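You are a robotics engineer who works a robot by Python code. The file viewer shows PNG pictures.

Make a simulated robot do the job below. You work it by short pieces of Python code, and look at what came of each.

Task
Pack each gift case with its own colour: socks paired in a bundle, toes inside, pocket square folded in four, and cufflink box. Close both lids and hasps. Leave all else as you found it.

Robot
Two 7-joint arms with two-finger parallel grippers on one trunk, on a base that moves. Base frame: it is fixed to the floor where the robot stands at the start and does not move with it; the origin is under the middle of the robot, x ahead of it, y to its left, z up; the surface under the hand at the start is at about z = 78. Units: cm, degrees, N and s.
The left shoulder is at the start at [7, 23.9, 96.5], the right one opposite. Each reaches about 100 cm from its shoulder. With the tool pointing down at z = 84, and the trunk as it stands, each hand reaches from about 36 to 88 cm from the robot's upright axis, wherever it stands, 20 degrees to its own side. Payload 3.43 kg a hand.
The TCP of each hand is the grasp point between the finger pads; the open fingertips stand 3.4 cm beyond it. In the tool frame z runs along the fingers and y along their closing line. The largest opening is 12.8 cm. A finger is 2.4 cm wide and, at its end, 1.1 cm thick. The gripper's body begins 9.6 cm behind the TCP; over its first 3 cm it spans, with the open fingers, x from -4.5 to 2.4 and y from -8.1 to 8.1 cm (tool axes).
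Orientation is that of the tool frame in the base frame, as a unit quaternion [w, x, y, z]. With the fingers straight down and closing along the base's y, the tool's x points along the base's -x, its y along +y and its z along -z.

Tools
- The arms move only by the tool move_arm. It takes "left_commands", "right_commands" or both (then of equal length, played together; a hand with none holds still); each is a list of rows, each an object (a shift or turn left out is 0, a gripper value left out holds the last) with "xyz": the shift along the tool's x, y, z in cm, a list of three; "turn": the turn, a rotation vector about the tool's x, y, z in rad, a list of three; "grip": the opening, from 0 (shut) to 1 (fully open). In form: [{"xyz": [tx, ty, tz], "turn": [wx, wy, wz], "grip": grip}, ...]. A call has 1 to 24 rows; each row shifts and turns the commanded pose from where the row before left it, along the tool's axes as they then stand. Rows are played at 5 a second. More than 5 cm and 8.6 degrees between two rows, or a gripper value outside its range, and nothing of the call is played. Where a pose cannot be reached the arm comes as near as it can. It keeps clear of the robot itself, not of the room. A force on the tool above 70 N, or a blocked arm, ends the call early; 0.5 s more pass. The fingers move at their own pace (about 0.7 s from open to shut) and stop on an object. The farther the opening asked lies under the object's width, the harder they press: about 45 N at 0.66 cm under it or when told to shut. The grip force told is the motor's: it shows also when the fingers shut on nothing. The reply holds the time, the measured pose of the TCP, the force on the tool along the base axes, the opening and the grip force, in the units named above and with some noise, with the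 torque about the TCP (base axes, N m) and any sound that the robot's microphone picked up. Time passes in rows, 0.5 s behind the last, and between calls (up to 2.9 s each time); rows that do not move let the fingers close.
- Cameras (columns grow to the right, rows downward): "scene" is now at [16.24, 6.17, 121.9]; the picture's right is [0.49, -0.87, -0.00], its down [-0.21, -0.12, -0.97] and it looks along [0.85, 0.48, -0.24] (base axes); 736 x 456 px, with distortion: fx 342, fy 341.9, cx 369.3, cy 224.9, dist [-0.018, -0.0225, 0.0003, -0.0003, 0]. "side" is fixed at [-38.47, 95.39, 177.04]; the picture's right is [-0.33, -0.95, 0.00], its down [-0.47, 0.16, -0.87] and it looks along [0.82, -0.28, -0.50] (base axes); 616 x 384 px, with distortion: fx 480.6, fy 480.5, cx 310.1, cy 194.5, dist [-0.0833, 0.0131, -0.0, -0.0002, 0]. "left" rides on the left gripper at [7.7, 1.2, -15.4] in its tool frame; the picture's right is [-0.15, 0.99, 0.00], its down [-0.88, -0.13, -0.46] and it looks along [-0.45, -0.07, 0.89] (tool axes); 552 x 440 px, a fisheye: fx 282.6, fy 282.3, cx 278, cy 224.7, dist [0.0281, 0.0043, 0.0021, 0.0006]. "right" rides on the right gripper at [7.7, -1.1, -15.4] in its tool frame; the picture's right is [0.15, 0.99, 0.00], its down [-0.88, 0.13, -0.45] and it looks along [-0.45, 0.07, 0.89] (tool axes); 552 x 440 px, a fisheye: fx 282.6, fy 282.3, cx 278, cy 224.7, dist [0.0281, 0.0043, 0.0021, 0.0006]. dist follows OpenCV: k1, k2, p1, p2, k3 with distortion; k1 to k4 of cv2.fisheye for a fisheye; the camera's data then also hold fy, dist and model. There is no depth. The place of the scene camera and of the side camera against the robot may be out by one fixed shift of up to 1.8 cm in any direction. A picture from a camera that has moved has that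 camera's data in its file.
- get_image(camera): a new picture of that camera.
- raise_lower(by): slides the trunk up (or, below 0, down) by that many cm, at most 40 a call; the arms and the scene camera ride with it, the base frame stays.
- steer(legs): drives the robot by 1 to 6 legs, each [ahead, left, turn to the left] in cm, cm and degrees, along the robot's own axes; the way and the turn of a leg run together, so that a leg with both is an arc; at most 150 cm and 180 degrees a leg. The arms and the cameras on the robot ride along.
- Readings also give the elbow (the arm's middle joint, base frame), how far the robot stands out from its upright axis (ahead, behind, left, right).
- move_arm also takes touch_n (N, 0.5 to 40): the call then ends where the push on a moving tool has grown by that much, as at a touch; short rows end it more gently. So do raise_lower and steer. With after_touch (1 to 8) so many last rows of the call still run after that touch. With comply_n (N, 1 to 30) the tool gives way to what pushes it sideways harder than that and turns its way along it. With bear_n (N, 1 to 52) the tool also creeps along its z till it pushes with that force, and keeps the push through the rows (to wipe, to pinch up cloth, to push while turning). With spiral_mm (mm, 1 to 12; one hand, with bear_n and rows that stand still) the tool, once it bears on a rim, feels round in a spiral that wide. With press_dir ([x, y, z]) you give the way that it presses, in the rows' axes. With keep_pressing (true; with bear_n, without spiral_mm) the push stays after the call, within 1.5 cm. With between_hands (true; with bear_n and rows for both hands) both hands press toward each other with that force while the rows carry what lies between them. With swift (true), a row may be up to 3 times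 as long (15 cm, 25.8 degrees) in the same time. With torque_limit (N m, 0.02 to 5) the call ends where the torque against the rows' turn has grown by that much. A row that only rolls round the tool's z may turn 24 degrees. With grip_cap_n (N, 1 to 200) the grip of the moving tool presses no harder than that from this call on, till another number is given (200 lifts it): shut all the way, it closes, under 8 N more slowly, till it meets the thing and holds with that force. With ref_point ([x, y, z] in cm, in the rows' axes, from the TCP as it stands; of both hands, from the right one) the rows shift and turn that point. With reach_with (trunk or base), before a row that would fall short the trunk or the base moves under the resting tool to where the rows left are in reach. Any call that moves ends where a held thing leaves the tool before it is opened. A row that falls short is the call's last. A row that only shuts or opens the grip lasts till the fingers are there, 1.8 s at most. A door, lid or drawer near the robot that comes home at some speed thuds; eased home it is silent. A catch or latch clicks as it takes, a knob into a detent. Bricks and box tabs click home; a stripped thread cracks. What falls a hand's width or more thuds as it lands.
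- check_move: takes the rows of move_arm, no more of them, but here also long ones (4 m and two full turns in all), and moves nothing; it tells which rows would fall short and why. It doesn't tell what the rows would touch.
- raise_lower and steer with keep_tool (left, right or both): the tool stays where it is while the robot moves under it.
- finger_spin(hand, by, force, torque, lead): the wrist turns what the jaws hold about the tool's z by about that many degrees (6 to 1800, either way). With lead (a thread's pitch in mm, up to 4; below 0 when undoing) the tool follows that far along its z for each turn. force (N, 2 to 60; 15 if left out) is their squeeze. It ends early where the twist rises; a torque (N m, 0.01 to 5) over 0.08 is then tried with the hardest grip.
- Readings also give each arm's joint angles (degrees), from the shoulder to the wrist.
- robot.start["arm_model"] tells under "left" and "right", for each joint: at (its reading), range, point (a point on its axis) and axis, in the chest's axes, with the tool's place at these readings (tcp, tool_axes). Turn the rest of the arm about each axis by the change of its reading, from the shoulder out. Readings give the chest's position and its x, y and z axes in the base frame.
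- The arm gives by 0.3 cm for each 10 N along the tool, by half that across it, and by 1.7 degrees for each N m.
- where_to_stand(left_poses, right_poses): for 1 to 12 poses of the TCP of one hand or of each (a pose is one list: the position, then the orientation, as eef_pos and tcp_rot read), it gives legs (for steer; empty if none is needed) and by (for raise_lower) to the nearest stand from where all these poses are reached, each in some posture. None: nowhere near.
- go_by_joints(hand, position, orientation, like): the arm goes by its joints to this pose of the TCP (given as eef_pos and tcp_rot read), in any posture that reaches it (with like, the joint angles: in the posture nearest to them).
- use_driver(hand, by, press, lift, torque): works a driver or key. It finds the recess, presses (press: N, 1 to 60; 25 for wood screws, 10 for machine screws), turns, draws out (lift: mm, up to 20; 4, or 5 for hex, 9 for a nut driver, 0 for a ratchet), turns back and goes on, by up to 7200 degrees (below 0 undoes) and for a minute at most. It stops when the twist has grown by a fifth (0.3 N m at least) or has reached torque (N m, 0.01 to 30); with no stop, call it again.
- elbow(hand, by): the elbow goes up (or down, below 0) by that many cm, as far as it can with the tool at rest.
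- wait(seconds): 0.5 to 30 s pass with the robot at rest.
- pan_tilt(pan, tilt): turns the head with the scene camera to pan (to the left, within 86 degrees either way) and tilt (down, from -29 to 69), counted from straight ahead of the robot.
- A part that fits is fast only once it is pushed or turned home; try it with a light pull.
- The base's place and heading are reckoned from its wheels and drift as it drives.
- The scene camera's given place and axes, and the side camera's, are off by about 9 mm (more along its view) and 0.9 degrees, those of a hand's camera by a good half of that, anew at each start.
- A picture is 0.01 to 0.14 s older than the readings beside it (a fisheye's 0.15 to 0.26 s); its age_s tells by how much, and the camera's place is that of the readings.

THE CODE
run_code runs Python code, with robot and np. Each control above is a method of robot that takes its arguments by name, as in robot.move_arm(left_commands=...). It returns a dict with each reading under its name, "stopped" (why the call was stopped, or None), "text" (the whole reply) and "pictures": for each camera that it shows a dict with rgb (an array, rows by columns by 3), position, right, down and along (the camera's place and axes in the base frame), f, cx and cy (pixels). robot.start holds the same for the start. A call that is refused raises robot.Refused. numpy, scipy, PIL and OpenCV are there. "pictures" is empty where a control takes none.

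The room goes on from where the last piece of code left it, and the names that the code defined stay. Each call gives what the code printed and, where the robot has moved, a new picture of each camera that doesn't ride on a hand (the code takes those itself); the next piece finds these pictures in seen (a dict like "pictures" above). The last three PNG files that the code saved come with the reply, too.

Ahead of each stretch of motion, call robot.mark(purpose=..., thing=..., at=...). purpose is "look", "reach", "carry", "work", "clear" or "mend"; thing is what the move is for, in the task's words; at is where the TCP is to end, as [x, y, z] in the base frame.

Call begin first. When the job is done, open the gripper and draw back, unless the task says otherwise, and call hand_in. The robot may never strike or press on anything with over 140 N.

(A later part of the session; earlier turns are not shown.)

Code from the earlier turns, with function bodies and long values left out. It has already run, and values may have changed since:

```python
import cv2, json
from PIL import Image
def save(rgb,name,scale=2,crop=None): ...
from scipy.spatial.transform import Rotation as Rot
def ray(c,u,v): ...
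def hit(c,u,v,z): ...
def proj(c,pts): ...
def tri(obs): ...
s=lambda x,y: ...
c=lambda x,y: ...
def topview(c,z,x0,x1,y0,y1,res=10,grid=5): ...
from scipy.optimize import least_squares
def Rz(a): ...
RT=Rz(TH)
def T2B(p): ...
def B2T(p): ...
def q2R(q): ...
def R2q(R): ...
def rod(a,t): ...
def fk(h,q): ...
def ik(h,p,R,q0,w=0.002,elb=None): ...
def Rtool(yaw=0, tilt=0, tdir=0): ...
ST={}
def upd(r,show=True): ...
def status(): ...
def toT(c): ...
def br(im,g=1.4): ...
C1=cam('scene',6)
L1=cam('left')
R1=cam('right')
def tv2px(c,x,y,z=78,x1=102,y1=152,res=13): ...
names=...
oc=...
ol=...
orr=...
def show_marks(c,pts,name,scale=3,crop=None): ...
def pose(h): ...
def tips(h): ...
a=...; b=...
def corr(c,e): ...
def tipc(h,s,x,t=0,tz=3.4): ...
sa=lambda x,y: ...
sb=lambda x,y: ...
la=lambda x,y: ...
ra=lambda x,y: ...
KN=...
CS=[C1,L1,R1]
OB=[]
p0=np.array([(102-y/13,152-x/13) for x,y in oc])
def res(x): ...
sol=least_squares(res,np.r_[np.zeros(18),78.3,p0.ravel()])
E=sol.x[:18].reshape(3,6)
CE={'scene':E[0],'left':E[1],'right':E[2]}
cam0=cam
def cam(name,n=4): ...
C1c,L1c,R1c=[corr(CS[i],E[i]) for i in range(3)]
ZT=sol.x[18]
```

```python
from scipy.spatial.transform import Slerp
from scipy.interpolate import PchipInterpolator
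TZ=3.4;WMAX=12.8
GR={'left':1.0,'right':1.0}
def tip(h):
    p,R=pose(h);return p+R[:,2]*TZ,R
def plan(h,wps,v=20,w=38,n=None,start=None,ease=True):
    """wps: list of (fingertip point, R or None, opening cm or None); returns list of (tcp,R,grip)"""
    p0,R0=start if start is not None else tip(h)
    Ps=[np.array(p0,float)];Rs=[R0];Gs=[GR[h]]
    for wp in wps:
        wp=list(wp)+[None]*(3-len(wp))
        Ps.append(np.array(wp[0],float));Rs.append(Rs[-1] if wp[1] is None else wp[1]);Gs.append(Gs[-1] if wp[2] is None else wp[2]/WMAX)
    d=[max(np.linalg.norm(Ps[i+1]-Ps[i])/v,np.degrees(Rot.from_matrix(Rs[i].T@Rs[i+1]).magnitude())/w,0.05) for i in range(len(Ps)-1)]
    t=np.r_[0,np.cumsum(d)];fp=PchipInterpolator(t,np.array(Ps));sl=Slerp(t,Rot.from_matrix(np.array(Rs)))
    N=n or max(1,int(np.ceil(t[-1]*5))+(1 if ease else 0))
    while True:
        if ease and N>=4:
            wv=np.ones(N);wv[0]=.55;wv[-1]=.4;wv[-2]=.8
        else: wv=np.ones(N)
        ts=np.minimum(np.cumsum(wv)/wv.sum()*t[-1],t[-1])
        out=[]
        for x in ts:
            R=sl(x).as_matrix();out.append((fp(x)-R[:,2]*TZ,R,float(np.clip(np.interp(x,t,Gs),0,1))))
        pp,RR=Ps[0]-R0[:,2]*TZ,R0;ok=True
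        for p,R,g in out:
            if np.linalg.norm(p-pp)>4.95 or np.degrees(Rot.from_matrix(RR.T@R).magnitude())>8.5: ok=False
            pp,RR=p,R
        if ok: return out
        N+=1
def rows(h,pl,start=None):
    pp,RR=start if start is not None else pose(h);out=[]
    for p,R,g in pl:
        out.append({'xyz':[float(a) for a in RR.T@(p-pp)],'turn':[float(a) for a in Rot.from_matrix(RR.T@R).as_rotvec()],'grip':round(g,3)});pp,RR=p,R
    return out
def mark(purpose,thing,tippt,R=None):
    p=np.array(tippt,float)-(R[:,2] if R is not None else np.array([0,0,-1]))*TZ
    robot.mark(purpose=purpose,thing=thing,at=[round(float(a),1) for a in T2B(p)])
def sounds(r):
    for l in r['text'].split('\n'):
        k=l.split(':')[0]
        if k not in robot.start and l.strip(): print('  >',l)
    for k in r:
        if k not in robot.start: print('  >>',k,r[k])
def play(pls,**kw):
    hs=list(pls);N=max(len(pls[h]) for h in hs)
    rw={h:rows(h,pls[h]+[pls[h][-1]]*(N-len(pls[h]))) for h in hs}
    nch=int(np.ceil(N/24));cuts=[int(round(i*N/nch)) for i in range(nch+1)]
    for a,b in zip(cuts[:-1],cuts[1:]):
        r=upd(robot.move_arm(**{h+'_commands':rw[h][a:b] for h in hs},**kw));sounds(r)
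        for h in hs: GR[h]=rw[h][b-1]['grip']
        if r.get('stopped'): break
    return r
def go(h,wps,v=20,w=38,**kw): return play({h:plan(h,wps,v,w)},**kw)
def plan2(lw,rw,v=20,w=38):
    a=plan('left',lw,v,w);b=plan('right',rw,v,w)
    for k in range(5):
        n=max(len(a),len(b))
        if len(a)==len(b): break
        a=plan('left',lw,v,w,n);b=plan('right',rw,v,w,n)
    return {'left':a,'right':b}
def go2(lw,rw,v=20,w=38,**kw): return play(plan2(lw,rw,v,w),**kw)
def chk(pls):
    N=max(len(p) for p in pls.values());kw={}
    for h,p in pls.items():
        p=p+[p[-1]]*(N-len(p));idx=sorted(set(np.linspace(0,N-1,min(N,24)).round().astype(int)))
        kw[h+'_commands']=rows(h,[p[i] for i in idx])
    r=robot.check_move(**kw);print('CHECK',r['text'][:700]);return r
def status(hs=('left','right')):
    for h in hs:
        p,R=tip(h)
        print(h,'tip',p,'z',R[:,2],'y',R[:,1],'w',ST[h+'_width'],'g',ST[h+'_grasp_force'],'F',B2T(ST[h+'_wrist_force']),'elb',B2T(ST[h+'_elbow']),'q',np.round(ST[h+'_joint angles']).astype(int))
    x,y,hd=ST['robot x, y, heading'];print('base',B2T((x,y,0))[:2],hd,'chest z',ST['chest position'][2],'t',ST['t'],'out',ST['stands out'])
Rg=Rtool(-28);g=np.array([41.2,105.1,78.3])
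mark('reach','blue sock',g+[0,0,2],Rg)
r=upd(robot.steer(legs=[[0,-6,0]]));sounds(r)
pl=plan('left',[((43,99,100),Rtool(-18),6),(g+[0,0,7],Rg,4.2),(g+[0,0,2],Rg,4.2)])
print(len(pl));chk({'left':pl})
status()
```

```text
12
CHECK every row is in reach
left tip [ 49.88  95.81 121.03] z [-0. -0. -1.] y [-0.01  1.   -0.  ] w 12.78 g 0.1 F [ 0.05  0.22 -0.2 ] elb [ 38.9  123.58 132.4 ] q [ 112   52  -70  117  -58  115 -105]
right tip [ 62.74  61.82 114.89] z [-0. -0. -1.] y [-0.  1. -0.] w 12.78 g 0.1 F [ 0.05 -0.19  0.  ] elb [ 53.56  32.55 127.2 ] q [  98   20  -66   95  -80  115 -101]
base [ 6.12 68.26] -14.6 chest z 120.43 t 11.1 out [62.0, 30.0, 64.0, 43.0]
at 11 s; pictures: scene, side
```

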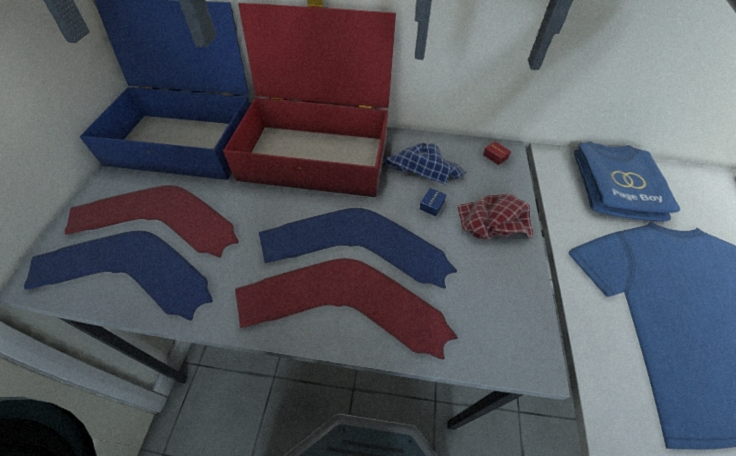

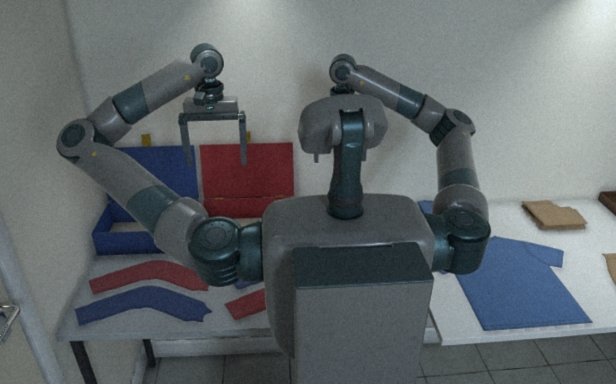

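```python
def drift(ca,cb,box=(35,70,54,142)):
    a=cv2.cvtColor(topview(ca,ZT,*box,10,0),cv2.COLOR_RGB2GRAY).astype(np.float32);b=cv2.cvtColor(topview(cb,ZT,*box,10,0),cv2.COLOR_RGB2GRAY).astype(np.float32)
    W=np.eye(2,3,dtype=np.float32);cc,W=cv2.findTransformECC(a,b,W,cv2.MOTION_EUCLIDEAN);m=np.array([a.shape[1]/2,a.shape[0]/2]);d=W[:,:2]@m+W[:,2]-m
    return -d[1]/10,-d[0]/10,np.degrees(np.arcsin(W[1,0])),cc
C2=cam('scene');d=drift(C1c,C2);print(d)
g=np.array([41.2+d[0],105.1+d[1],78.3])
go('left',[((43,99,100),Rtool(-18),6),(g+[0,0,7],Rg,4.2),(g+[0,0,2],Rg,4.2)])
status(['left'])
L=cam('left');save(br(L['rgb'],1.2),'a.png',2.5)
p,R=tip('left')
Image.fromarray(br(topview(L,ZT,30,55,92,122,35,2),1.2)).save('b.png')
```

```text
(np.float64(-0.024560637376271188), np.float64(0.046542034830781634), np.float32(0.026153423), 0.9858872429659193)
  > left joints allow a turn about the tool's z of: [30.0, -310.0]
  >> left joints allow a turn about the tool's z of [30.0, -310.0]
left tip [ 41.08 104.97  80.43] z [ 0. -0. -1.] y [ 0.47  0.88 -0.  ] w 4.22 g 0.2 F [ 0.03 -0.92  0.7 ] elb [ 24.05 133.06 116.2 ] q [  72   78  -98  140 -112   77 -143]
base [ 6.13 68.25] -14.6 chest z 120.31 t 14.8 out [62.0, 30.0, 72.0, 43.0]
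at 15 s; pictures: scene, side, a.png, b.png
```

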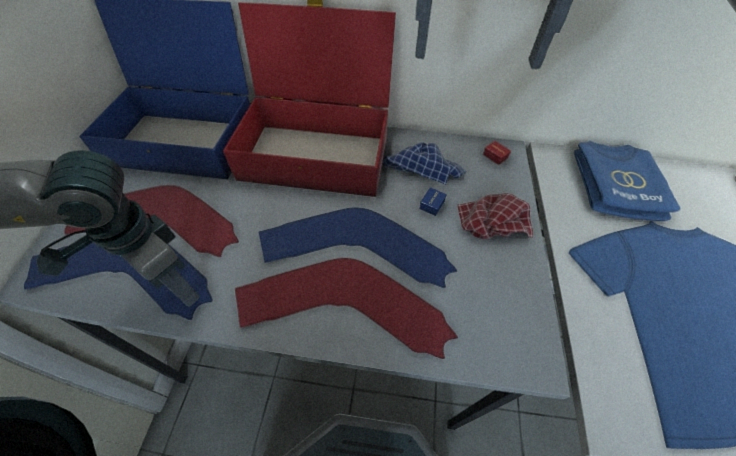

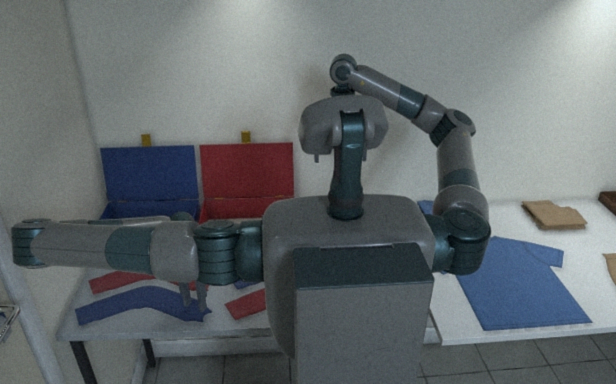

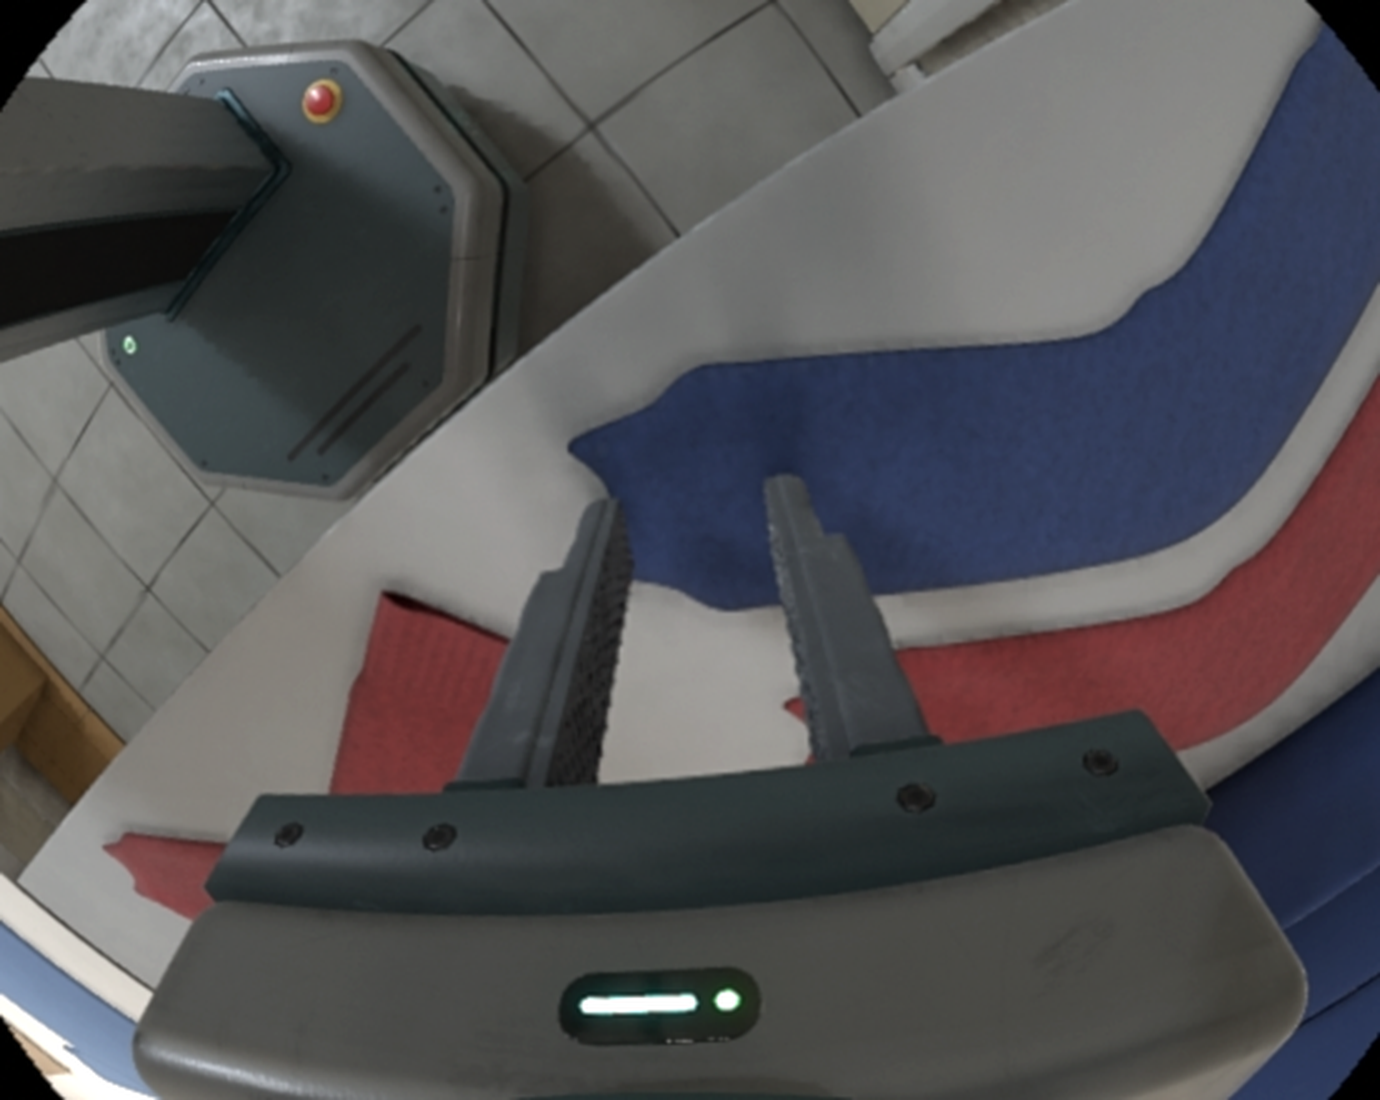

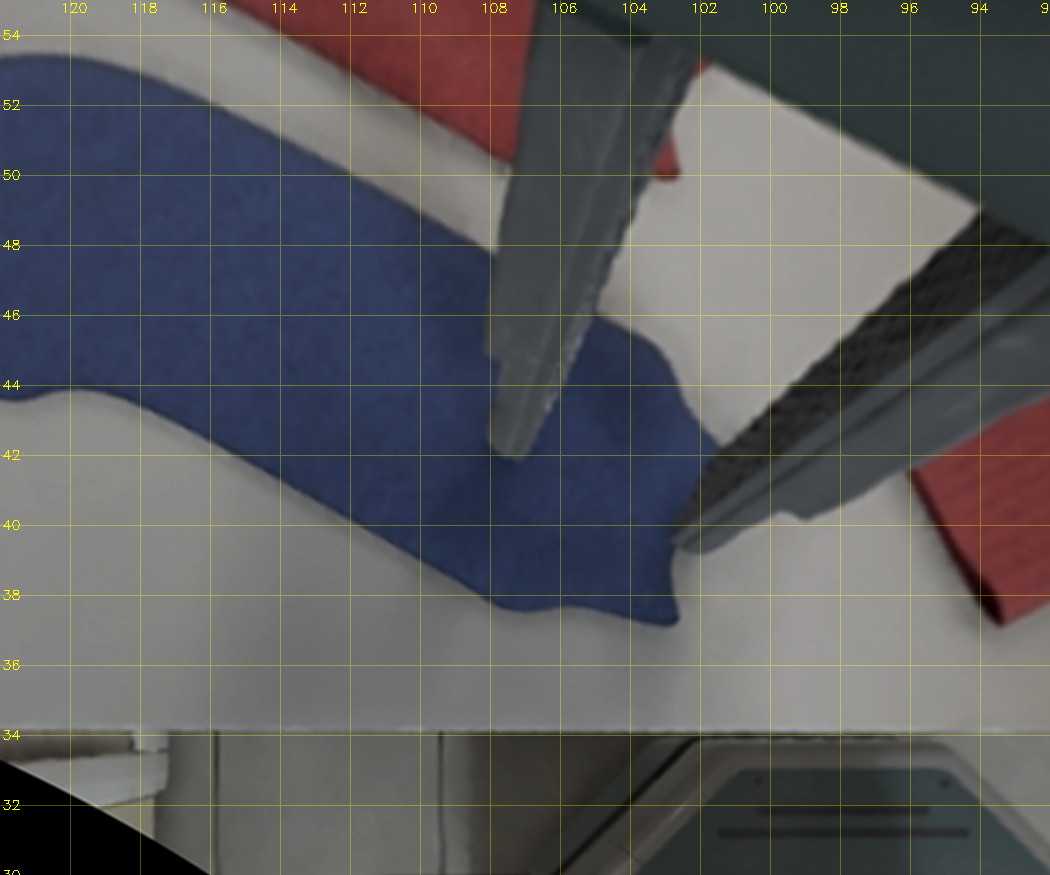

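```python
def still(g,n): return [{'grip':round(float(g),3)} for i in range(n)]
def raw(h,rw,**kw):
    r=upd(robot.move_arm(**{h+'_commands':rw},**kw));sounds(r)
    for x in rw:
        if 'grip' in x: GR[h]=x['grip']
    return r
mark('reach','blue sock',g,Rg)
raw('left',[{'xyz':[0,0,.9]},{'xyz':[0,0,.8]},{'xyz':[0,0,.6]},{'xyz':[0,0,.5]},{'xyz':[0,0,.4]}],touch_n=4)
status(['left'])
raw('left',still(GR['left'],2)+[{'grip':0.0}],bear_n=6)
status(['left'])
L=cam('left');save(br(L['rgb'],1.5),'a.png',4,(150,100,450,330))
```

```text
STOPPED stopped in row 5 (left hand): the force on the tool changed by as much as was asked; the commanded pose now lies on the row's line, as far along as the tool got
  > left joints allow a turn about the tool's z of: [30.0, -320.0]
  > stopped in row 5 (left hand): the force on the tool changed by as much as was asked; the commanded pose now lies on the row's line, as far along as the tool got
  >> left joints allow a turn about the tool's z of [30.0, -320.0]
  >> stopped in row 5 (left hand) the force on the tool changed by as much as was asked; the commanded pose now lies on the row's line, as far along as the tool got
left tip [ 41.11 105.01  78.25] z [ 0.  0. -1.] y [0.47 0.88 0.  ] w 4.22 g 0.5 F [-0.32  0.43  1.9 ] elb [ 24.63 132.8  115.7 ] q [  72   76 -101  138 -116   75 -142]
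base [ 6.13 68.25] -14.6 chest z 120.48 t 16.7 out [62.0, 30.0, 72.0, 43.0]
  > left_mean force: [1.0, 0.39, 5.56]
  > right_mean force: [-0.02, 0.26, -0.03]
  > left joints allow a turn about the tool's z of: [30.0, -320.0]
  >> left_mean force [1.0, 0.39, 5.56]
  >> right_mean force [-0.02, 0.26, -0.03]
  >> left joints allow a turn about the tool's z of [30.0, -320.0]
left tip [ 41.13 104.99  78.22] z [ 0.01  0.01 -1.  ] y [0.47 0.88 0.01] w 0.44 g 4.8 F [1.31 0.54 5.7 ] elb [ 24.73 132.82 115.7 ] q [  71   76 -101  138 -116   75 -142]
base [ 6.13 68.25] -14.6 chest z 120.49 t 22.2 out [62.0, 30.0, 72.0, 43.0]
at 22 s; pictures: scene, side, a.png
```

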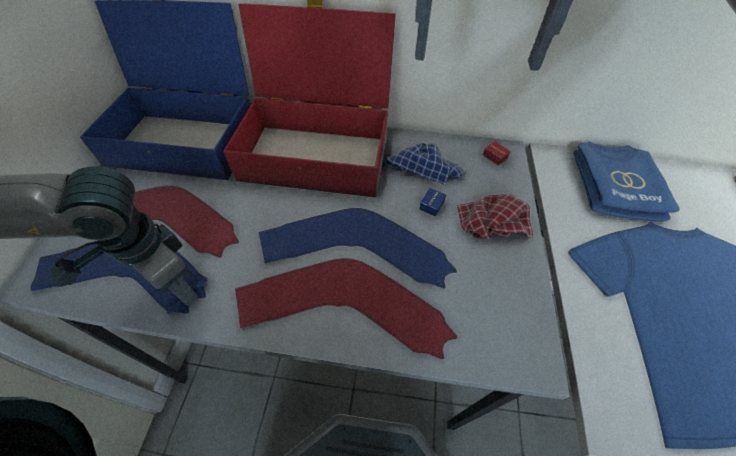

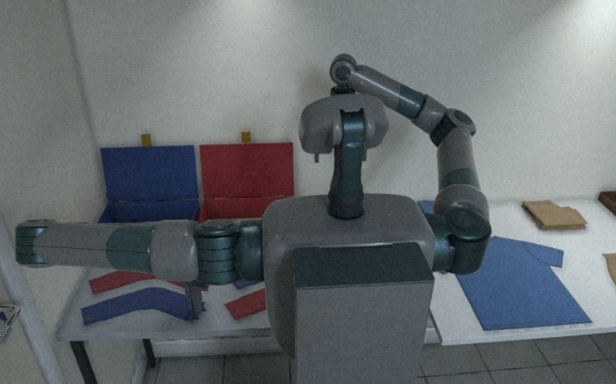

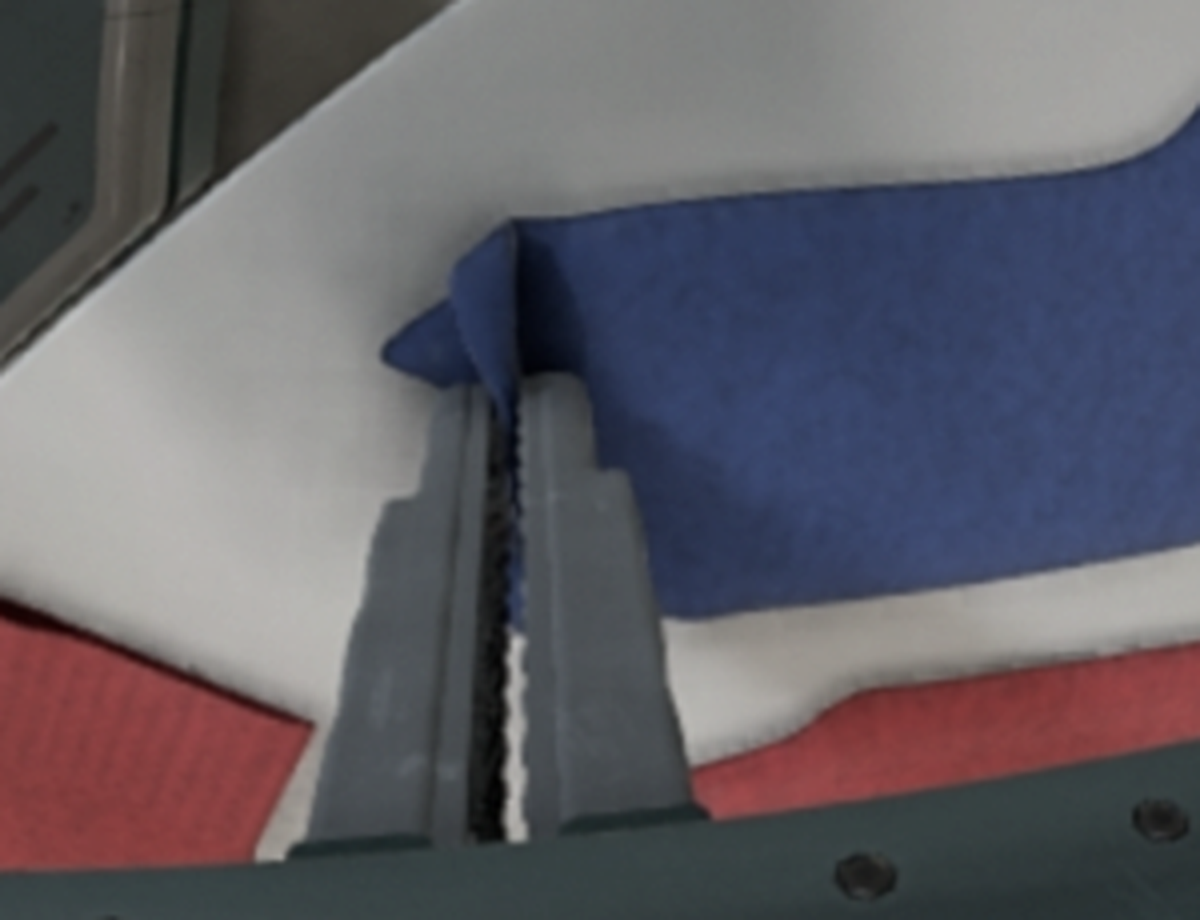

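```python
mark('carry','blue sock',(53,95,120))
pl=plan('left',[((41.5,103.5,88),Rtool(-26)),((42.5,100,106),Rtool(-15)),((45,97.5,118.5),Rtool(-5)),((53,95,120),Rtool(0))],v=17)
chk({'left':pl});play({'left':pl})
status(['left'])
C=cam('scene');L=cam('left');R_=cam('right')
save(br(np.hstack([L['rgb'],R_['rgb']]),1.3),'a.png',1.6)
save(br(C['rgb']),'b.png',3,(100,0,500,380))
```

```text
CHECK every row is in reach
  > left joints allow a turn about the tool's z of: [60.0, -310.0]
  >> left joints allow a turn about the tool's z of [60.0, -310.0]
left tip [ 53.19  95.15 119.73] z [-0.01 -0.01 -1.  ] y [ 0.    1.   -0.01] w 0.31 g 44.9 F [-0.35  0.94 -1.2 ] elb [ 36.91 123.27 136.9 ] q [ 124   51  -91  113  -60  104 -115]
base [ 6.13 68.25] -14.6 chest z 120.53 t 26.0 out [62.0, 30.0, 62.0, 43.0]
at 27 s; pictures: scene, side, a.png, b.png
```

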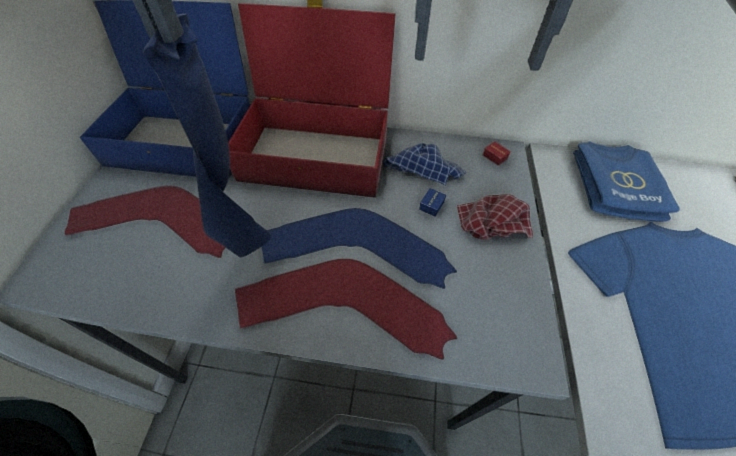

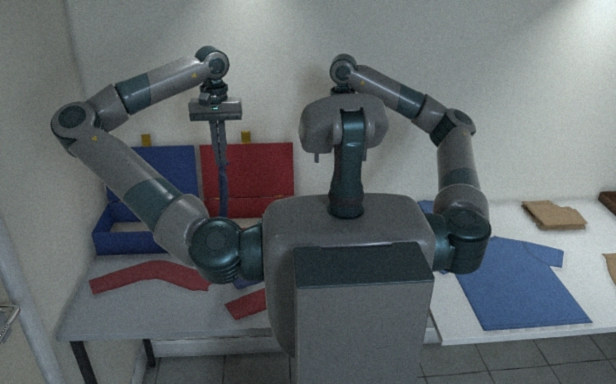

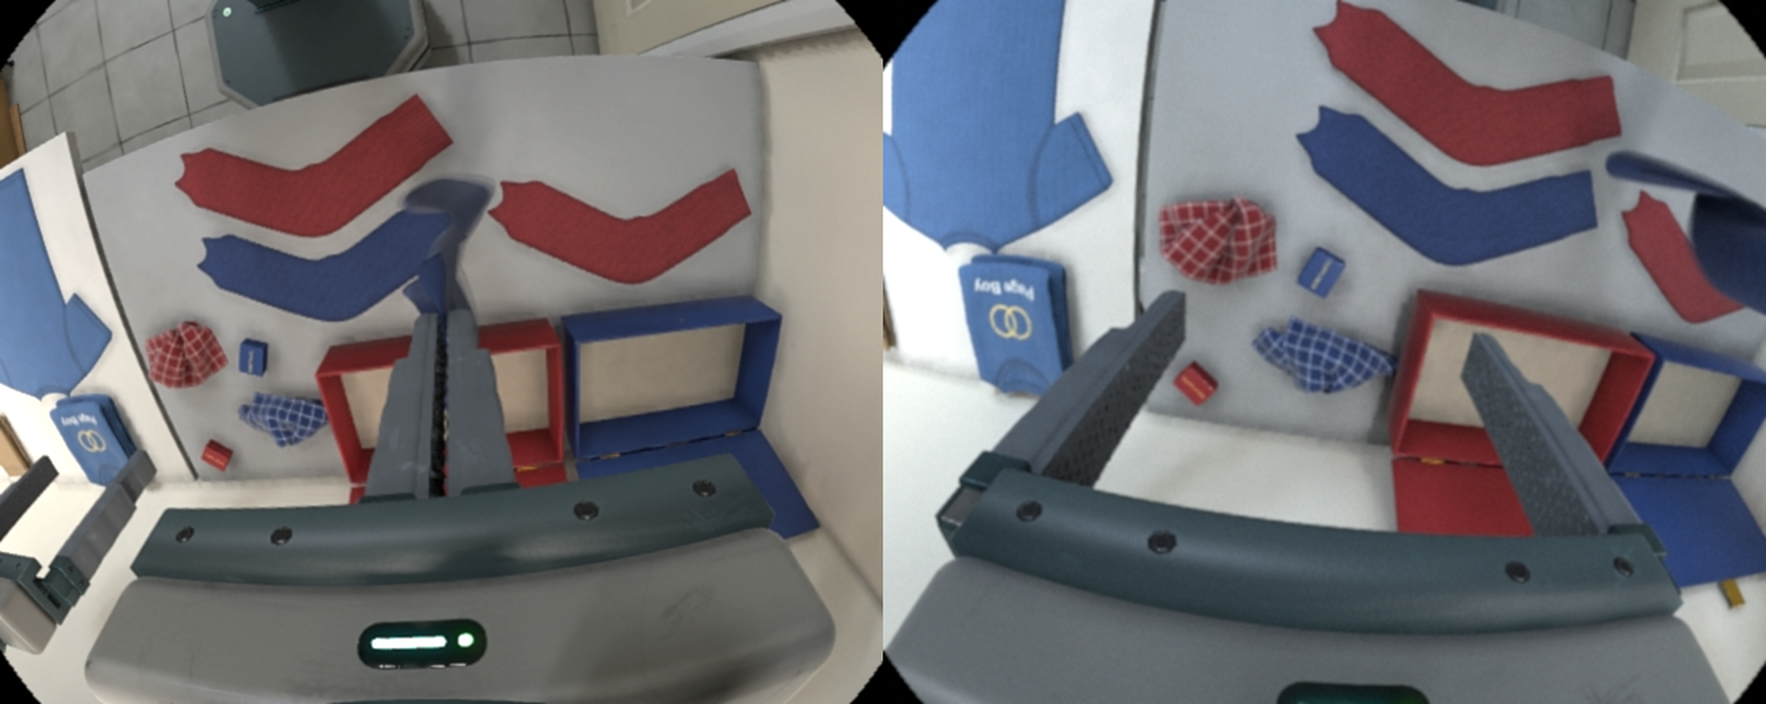

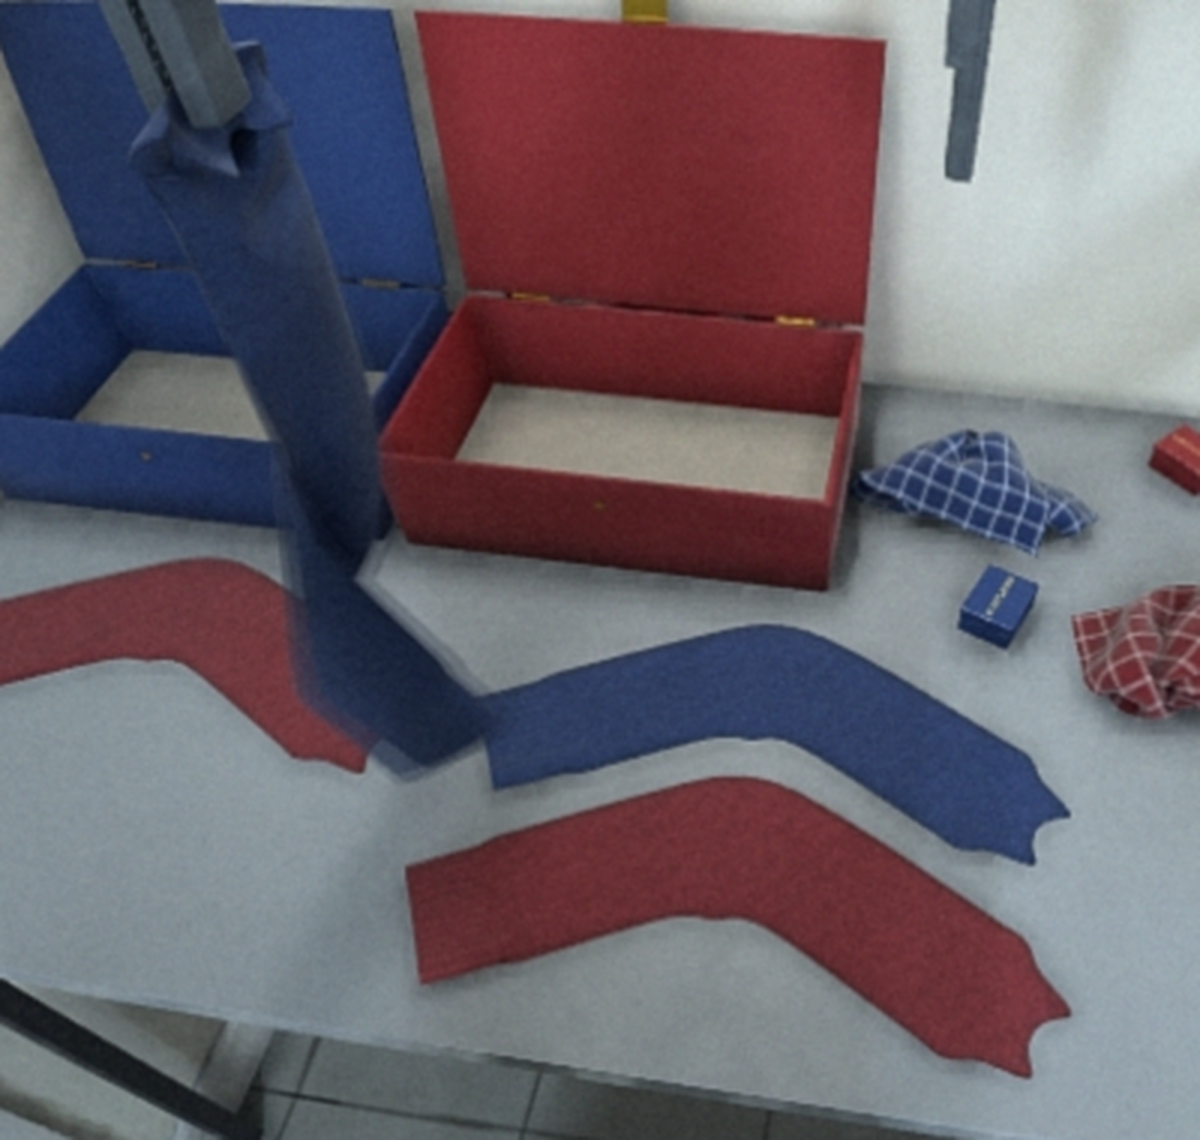

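```python
C=cam('scene',2);L=cam('left',2);R_=cam('right',2);S_=cam('side',3)
save(br(L['rgb'],1.5),'a.png',6,(200,80,380,220))
save(br(C['rgb'],1.8),'b.png',4,(100,0,340,290))
a=cv2.resize(br(R_['rgb'],1.5)[50:230,400:552],None,fx=5,fy=5,interpolation=cv2.INTER_CUBIC)
b=cv2.resize(br(S_['rgb'],1.8)[120:300,160:312],None,fx=5,fy=5,interpolation=cv2.INTER_CUBIC)
Image.fromarray(np.hstack([a,b])).save('c.png')
```

```text
at 30 s; pictures: a.png, b.png, c.png
```

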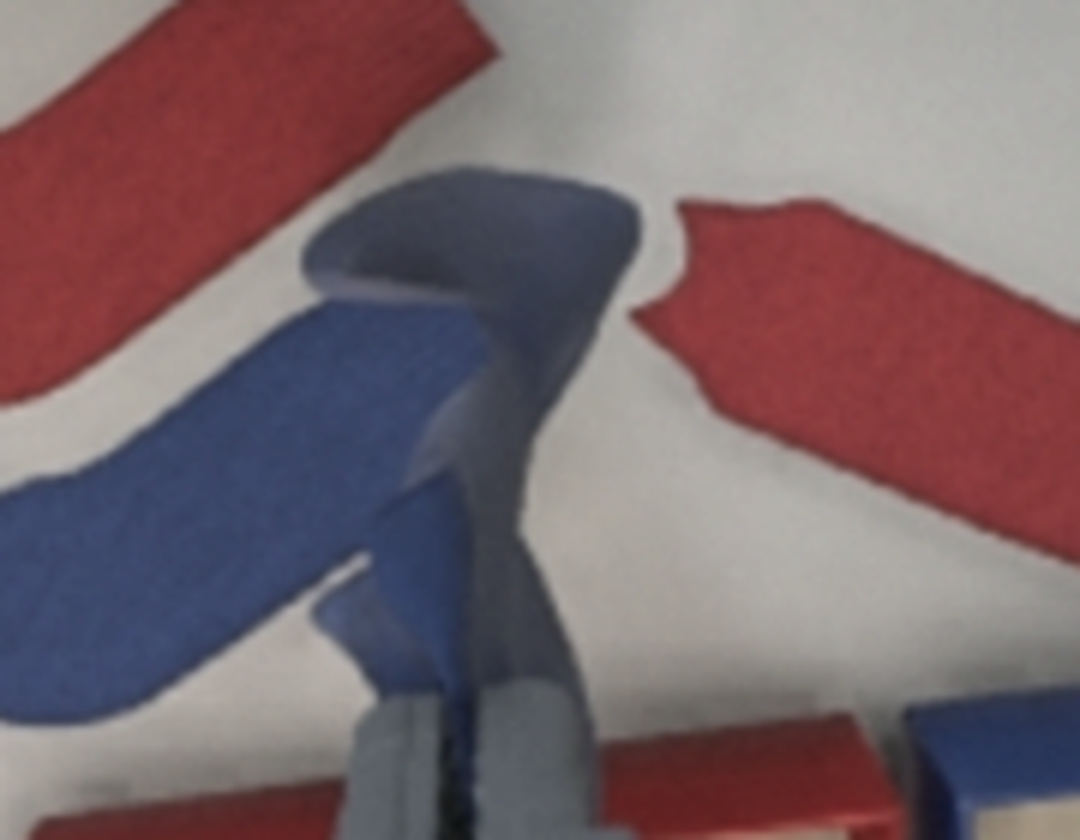

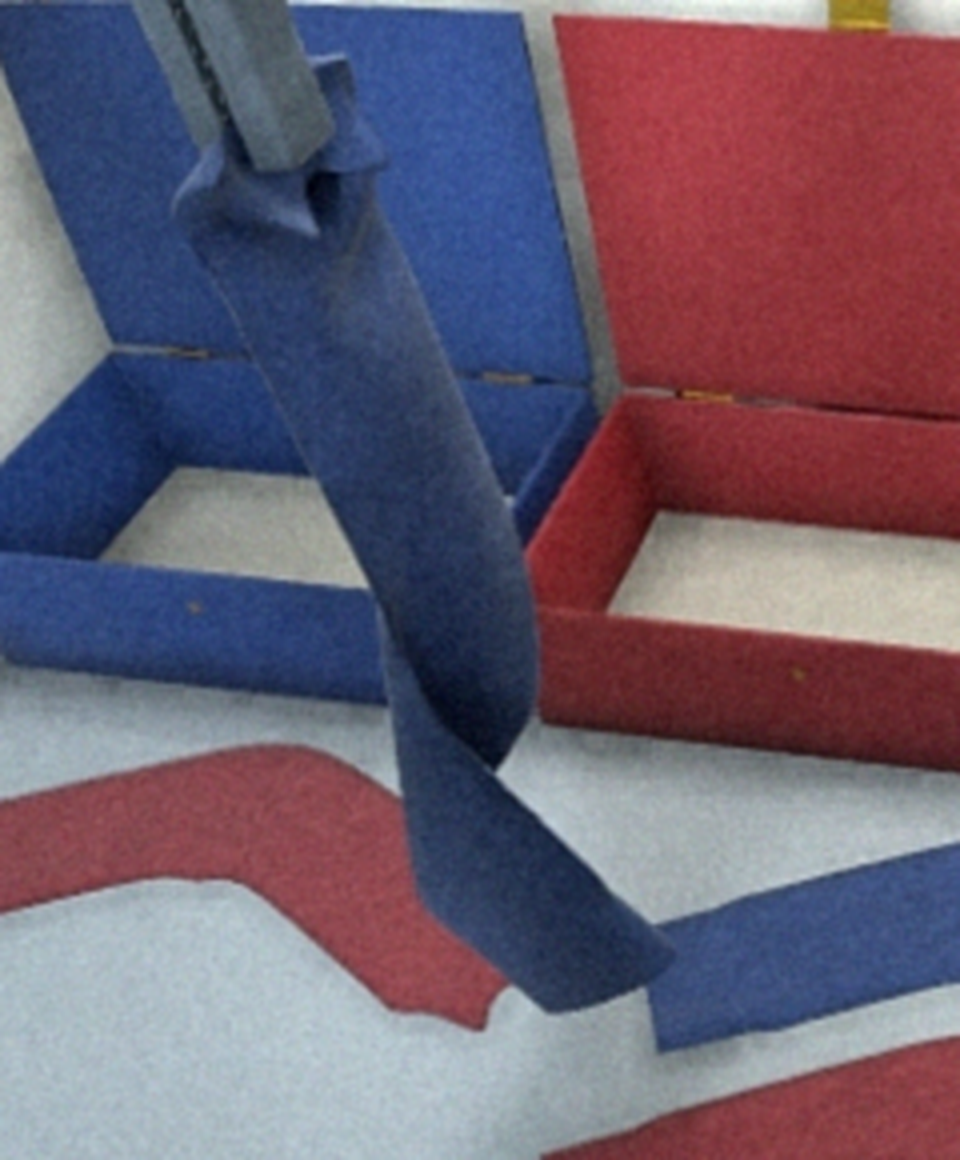

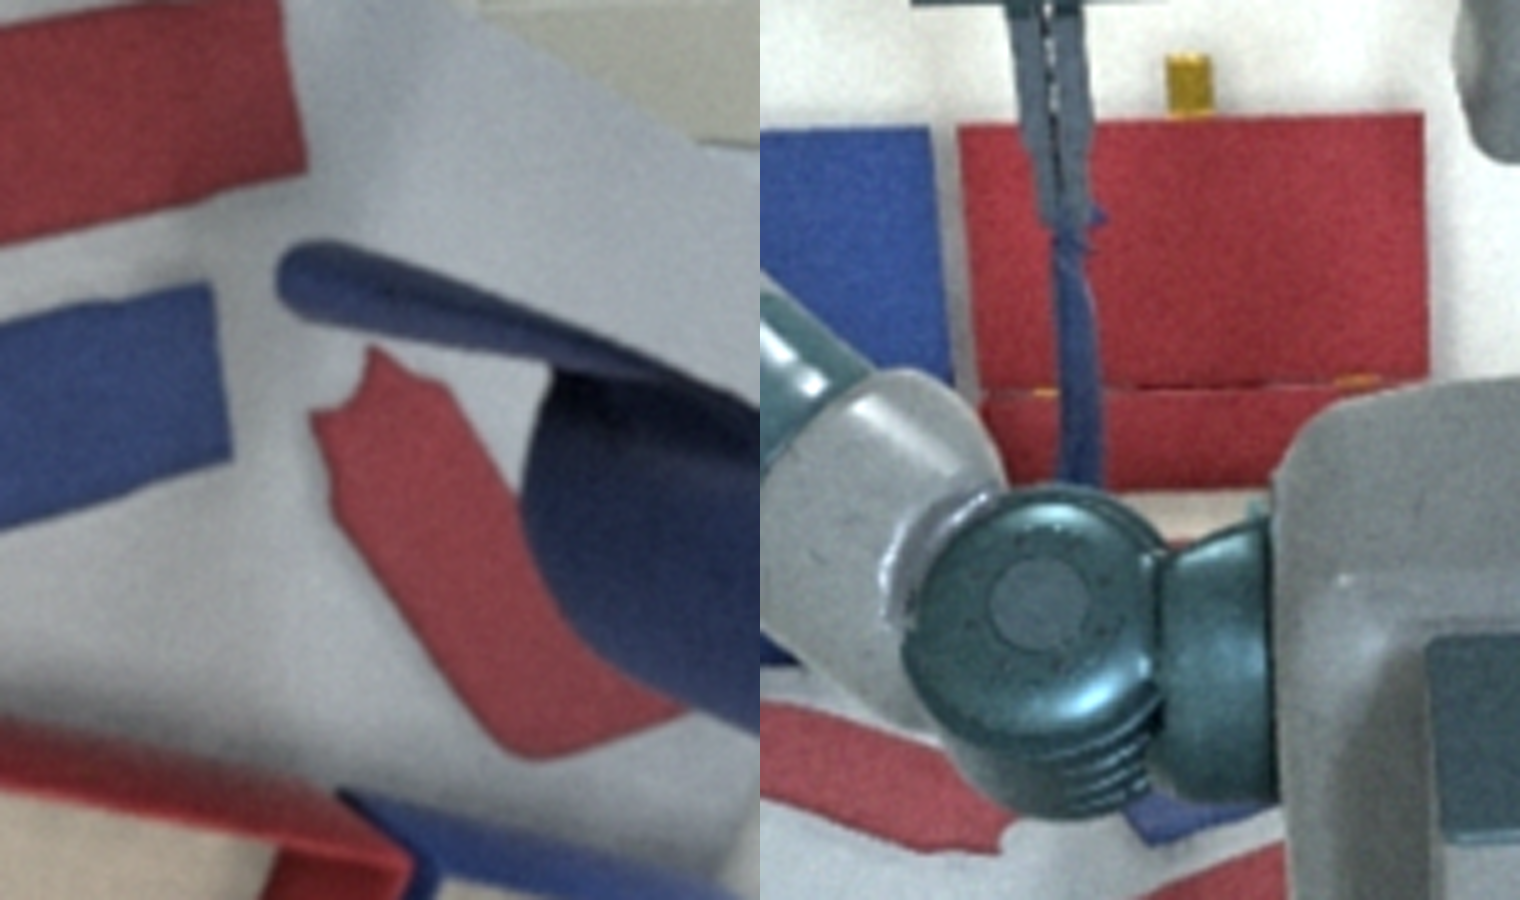

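```python
def px(x,y,s,x0,y0): return (x0+(x+.5)/s-.5,y0+(y+.5)/s-.5)
A=tri([(C,*px(675,955,4,100,0)),(L,*px(305,262,6,200,80)),(R_,*px(280,280,5,400,50))]);print('A',*A)
for name,(x,y) in {'A':(675,955),'B':(550,1010),'C':(425,895),'inner heel':(400,660),'heel':(535,690)}.items():
    o,d=ray(C,*px(x,y,4,100,0));print(name,[tuple(np.round(o+d*(z-o[2])/d[2],1).tolist()) for z in(80,83,86,89,92,95,98,101)])
ims=[]
for cc,crop,sc in((L,(200,80,380,220),5),(R_,(400,50,552,190),5)):
    im=cv2.resize(br(cc['rgb'],1.5),None,fx=sc,fy=sc,interpolation=cv2.INTER_CUBIC)
    for (x,y),col in(((675,955),(255,0,0)),((550,1010),(0,255,0)),((425,895),(255,255,0))):
        for z in range(78,100,2):
            p=proj(cc,[hit(C,*px(x,y,4,100,0),z)])[0];q=(int((p[0]+.5)*sc),int((p[1]+.5)*sc));cv2.circle(im,q,2,col,-1);cv2.putText(im,str(z),q,0,.35,col,1)
    ims.append(im[crop[1]*sc:crop[3]*sc,crop[0]*sc:crop[2]*sc])
Image.fromarray(np.hstack(ims)).save('a.png')
```

```text
A [49.82 90.33 88.05] [0.09310878689208915, 0.26689598326526043, 0.24295862165520235]
A [(54.8, 93.7, 80.0), (53.0, 92.4, 83.0), (51.1, 91.1, 86.0), (49.3, 89.8, 89.0), (47.4, 88.5, 92.0), (45.6, 87.3, 95.0), (43.7, 86.0, 98.0), (41.9, 84.7, 101.0)]
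B [(50.8, 98.7, 80.0), (49.2, 97.1, 83.0), (47.6, 95.6, 86.0), (45.9, 94.0, 89.0), (44.3, 92.4, 92.0), (42.6, 90.9, 95.0), (41.0, 89.3, 98.0), (39.3, 87.8, 101.0)]
C [(56.5, 107.5, 80.0), (54.5, 105.5, 83.0), (52.6, 103.5, 86.0), (50.6, 101.4, 89.0), (48.7, 99.4, 92.0), (46.8, 97.4, 95.0), (44.8, 95.4, 98.0), (42.9, 93.3, 101.0)]
inner heel [(72.5, 116.2, 80.0), (69.7, 113.7, 83.0), (66.9, 111.2, 86.0), (64.1, 108.8, 89.0), (61.3, 106.3, 92.0), (58.5, 103.8, 95.0), (55.8, 101.3, 98.0), (53.0, 98.8, 101.0)]
heel [(71.3, 107.4, 80.0), (68.6, 105.4, 83.0), (65.9, 103.4, 86.0), (63.1, 101.4, 89.0), (60.4, 99.3, 92.0), (57.7, 97.3, 95.0), (55.0, 95.3, 98.0), (52.2, 93.3, 101.0)]
at 30 s; pictures: a.png
```

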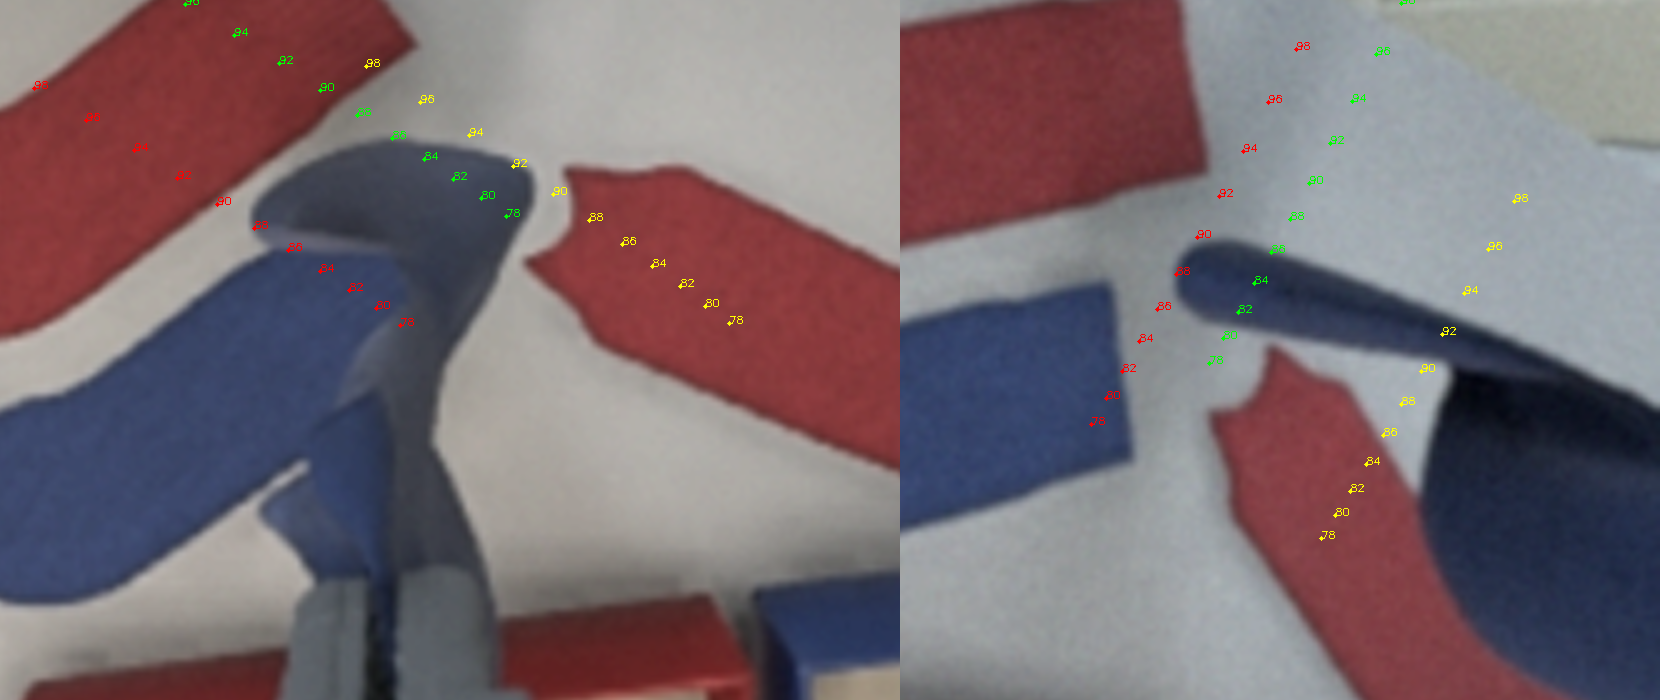

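```python
mark('carry','blue sock',(58.3,92.3,114))
pls=plan2([((56.5,93.5,118.5),Rtool(-42)),((58.3,92.3,114.2),Rtool(-64))],[((54,46,112),Rtool(-10),5)],v=12,w=30)
chk(pls);play(pls);status()
```

```text
CHECK every row is in reach
  > left joints allow a turn about the tool's z of: [0.0, -360.0]
  > right joints allow a turn about the tool's z of: [290.0, -80.0]
  >> left joints allow a turn about the tool's z of [0.0, -360.0]
  >> right joints allow a turn about the tool's z of [290.0, -80.0]
left tip [ 58.07  92.21 114.46] z [ 0.01  0.   -1.  ] y [0.89 0.45 0.01] w 0.31 g 44.9 F [-0.79 -1.75  0.2 ] elb [ 44.78 119.62 126.5 ] q [  98   44  -66  110  -73  115 -172]
right tip [ 53.93  45.93 112.07] z [ 0.  0. -1.] y [0.17 0.99 0.  ] w 5.0 g 0.0 F [-0.22  0.05  0.  ] elb [ 42.74  14.87 130.7 ] q [108  47 -81 120 -68 102 -94]
base [ 6.13 68.25] -14.6 chest z 120.49 t 33.7 out [59.0, 30.0, 60.0, 60.0]
at 34 s; pictures: scene, side
```

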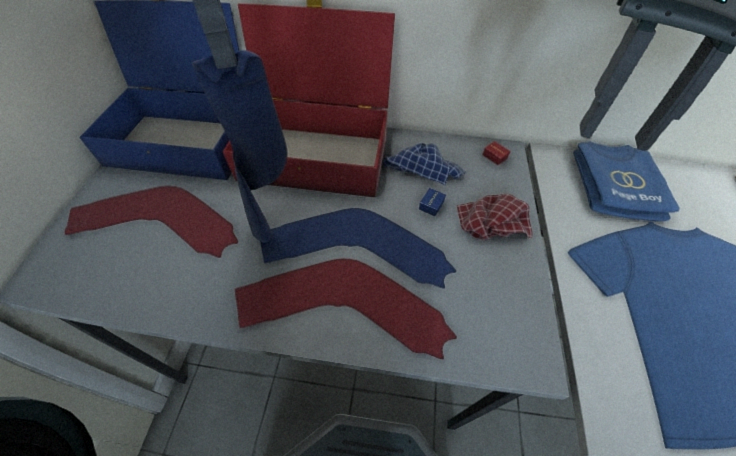

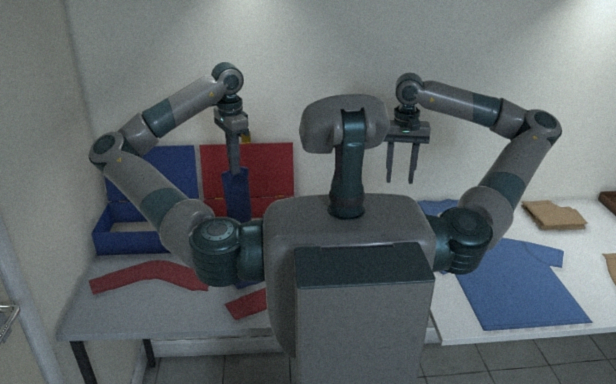

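```python
C=cam('scene',2);L=cam('left',2);R_=cam('right',2)
save(br(np.hstack([L['rgb'],R_['rgb']]),1.3),'a.png',1.6)
save(br(C['rgb'],1.8),'b.png',4,(130,0,400,300))
```

```text
at 36 s; pictures: a.png, b.png
```

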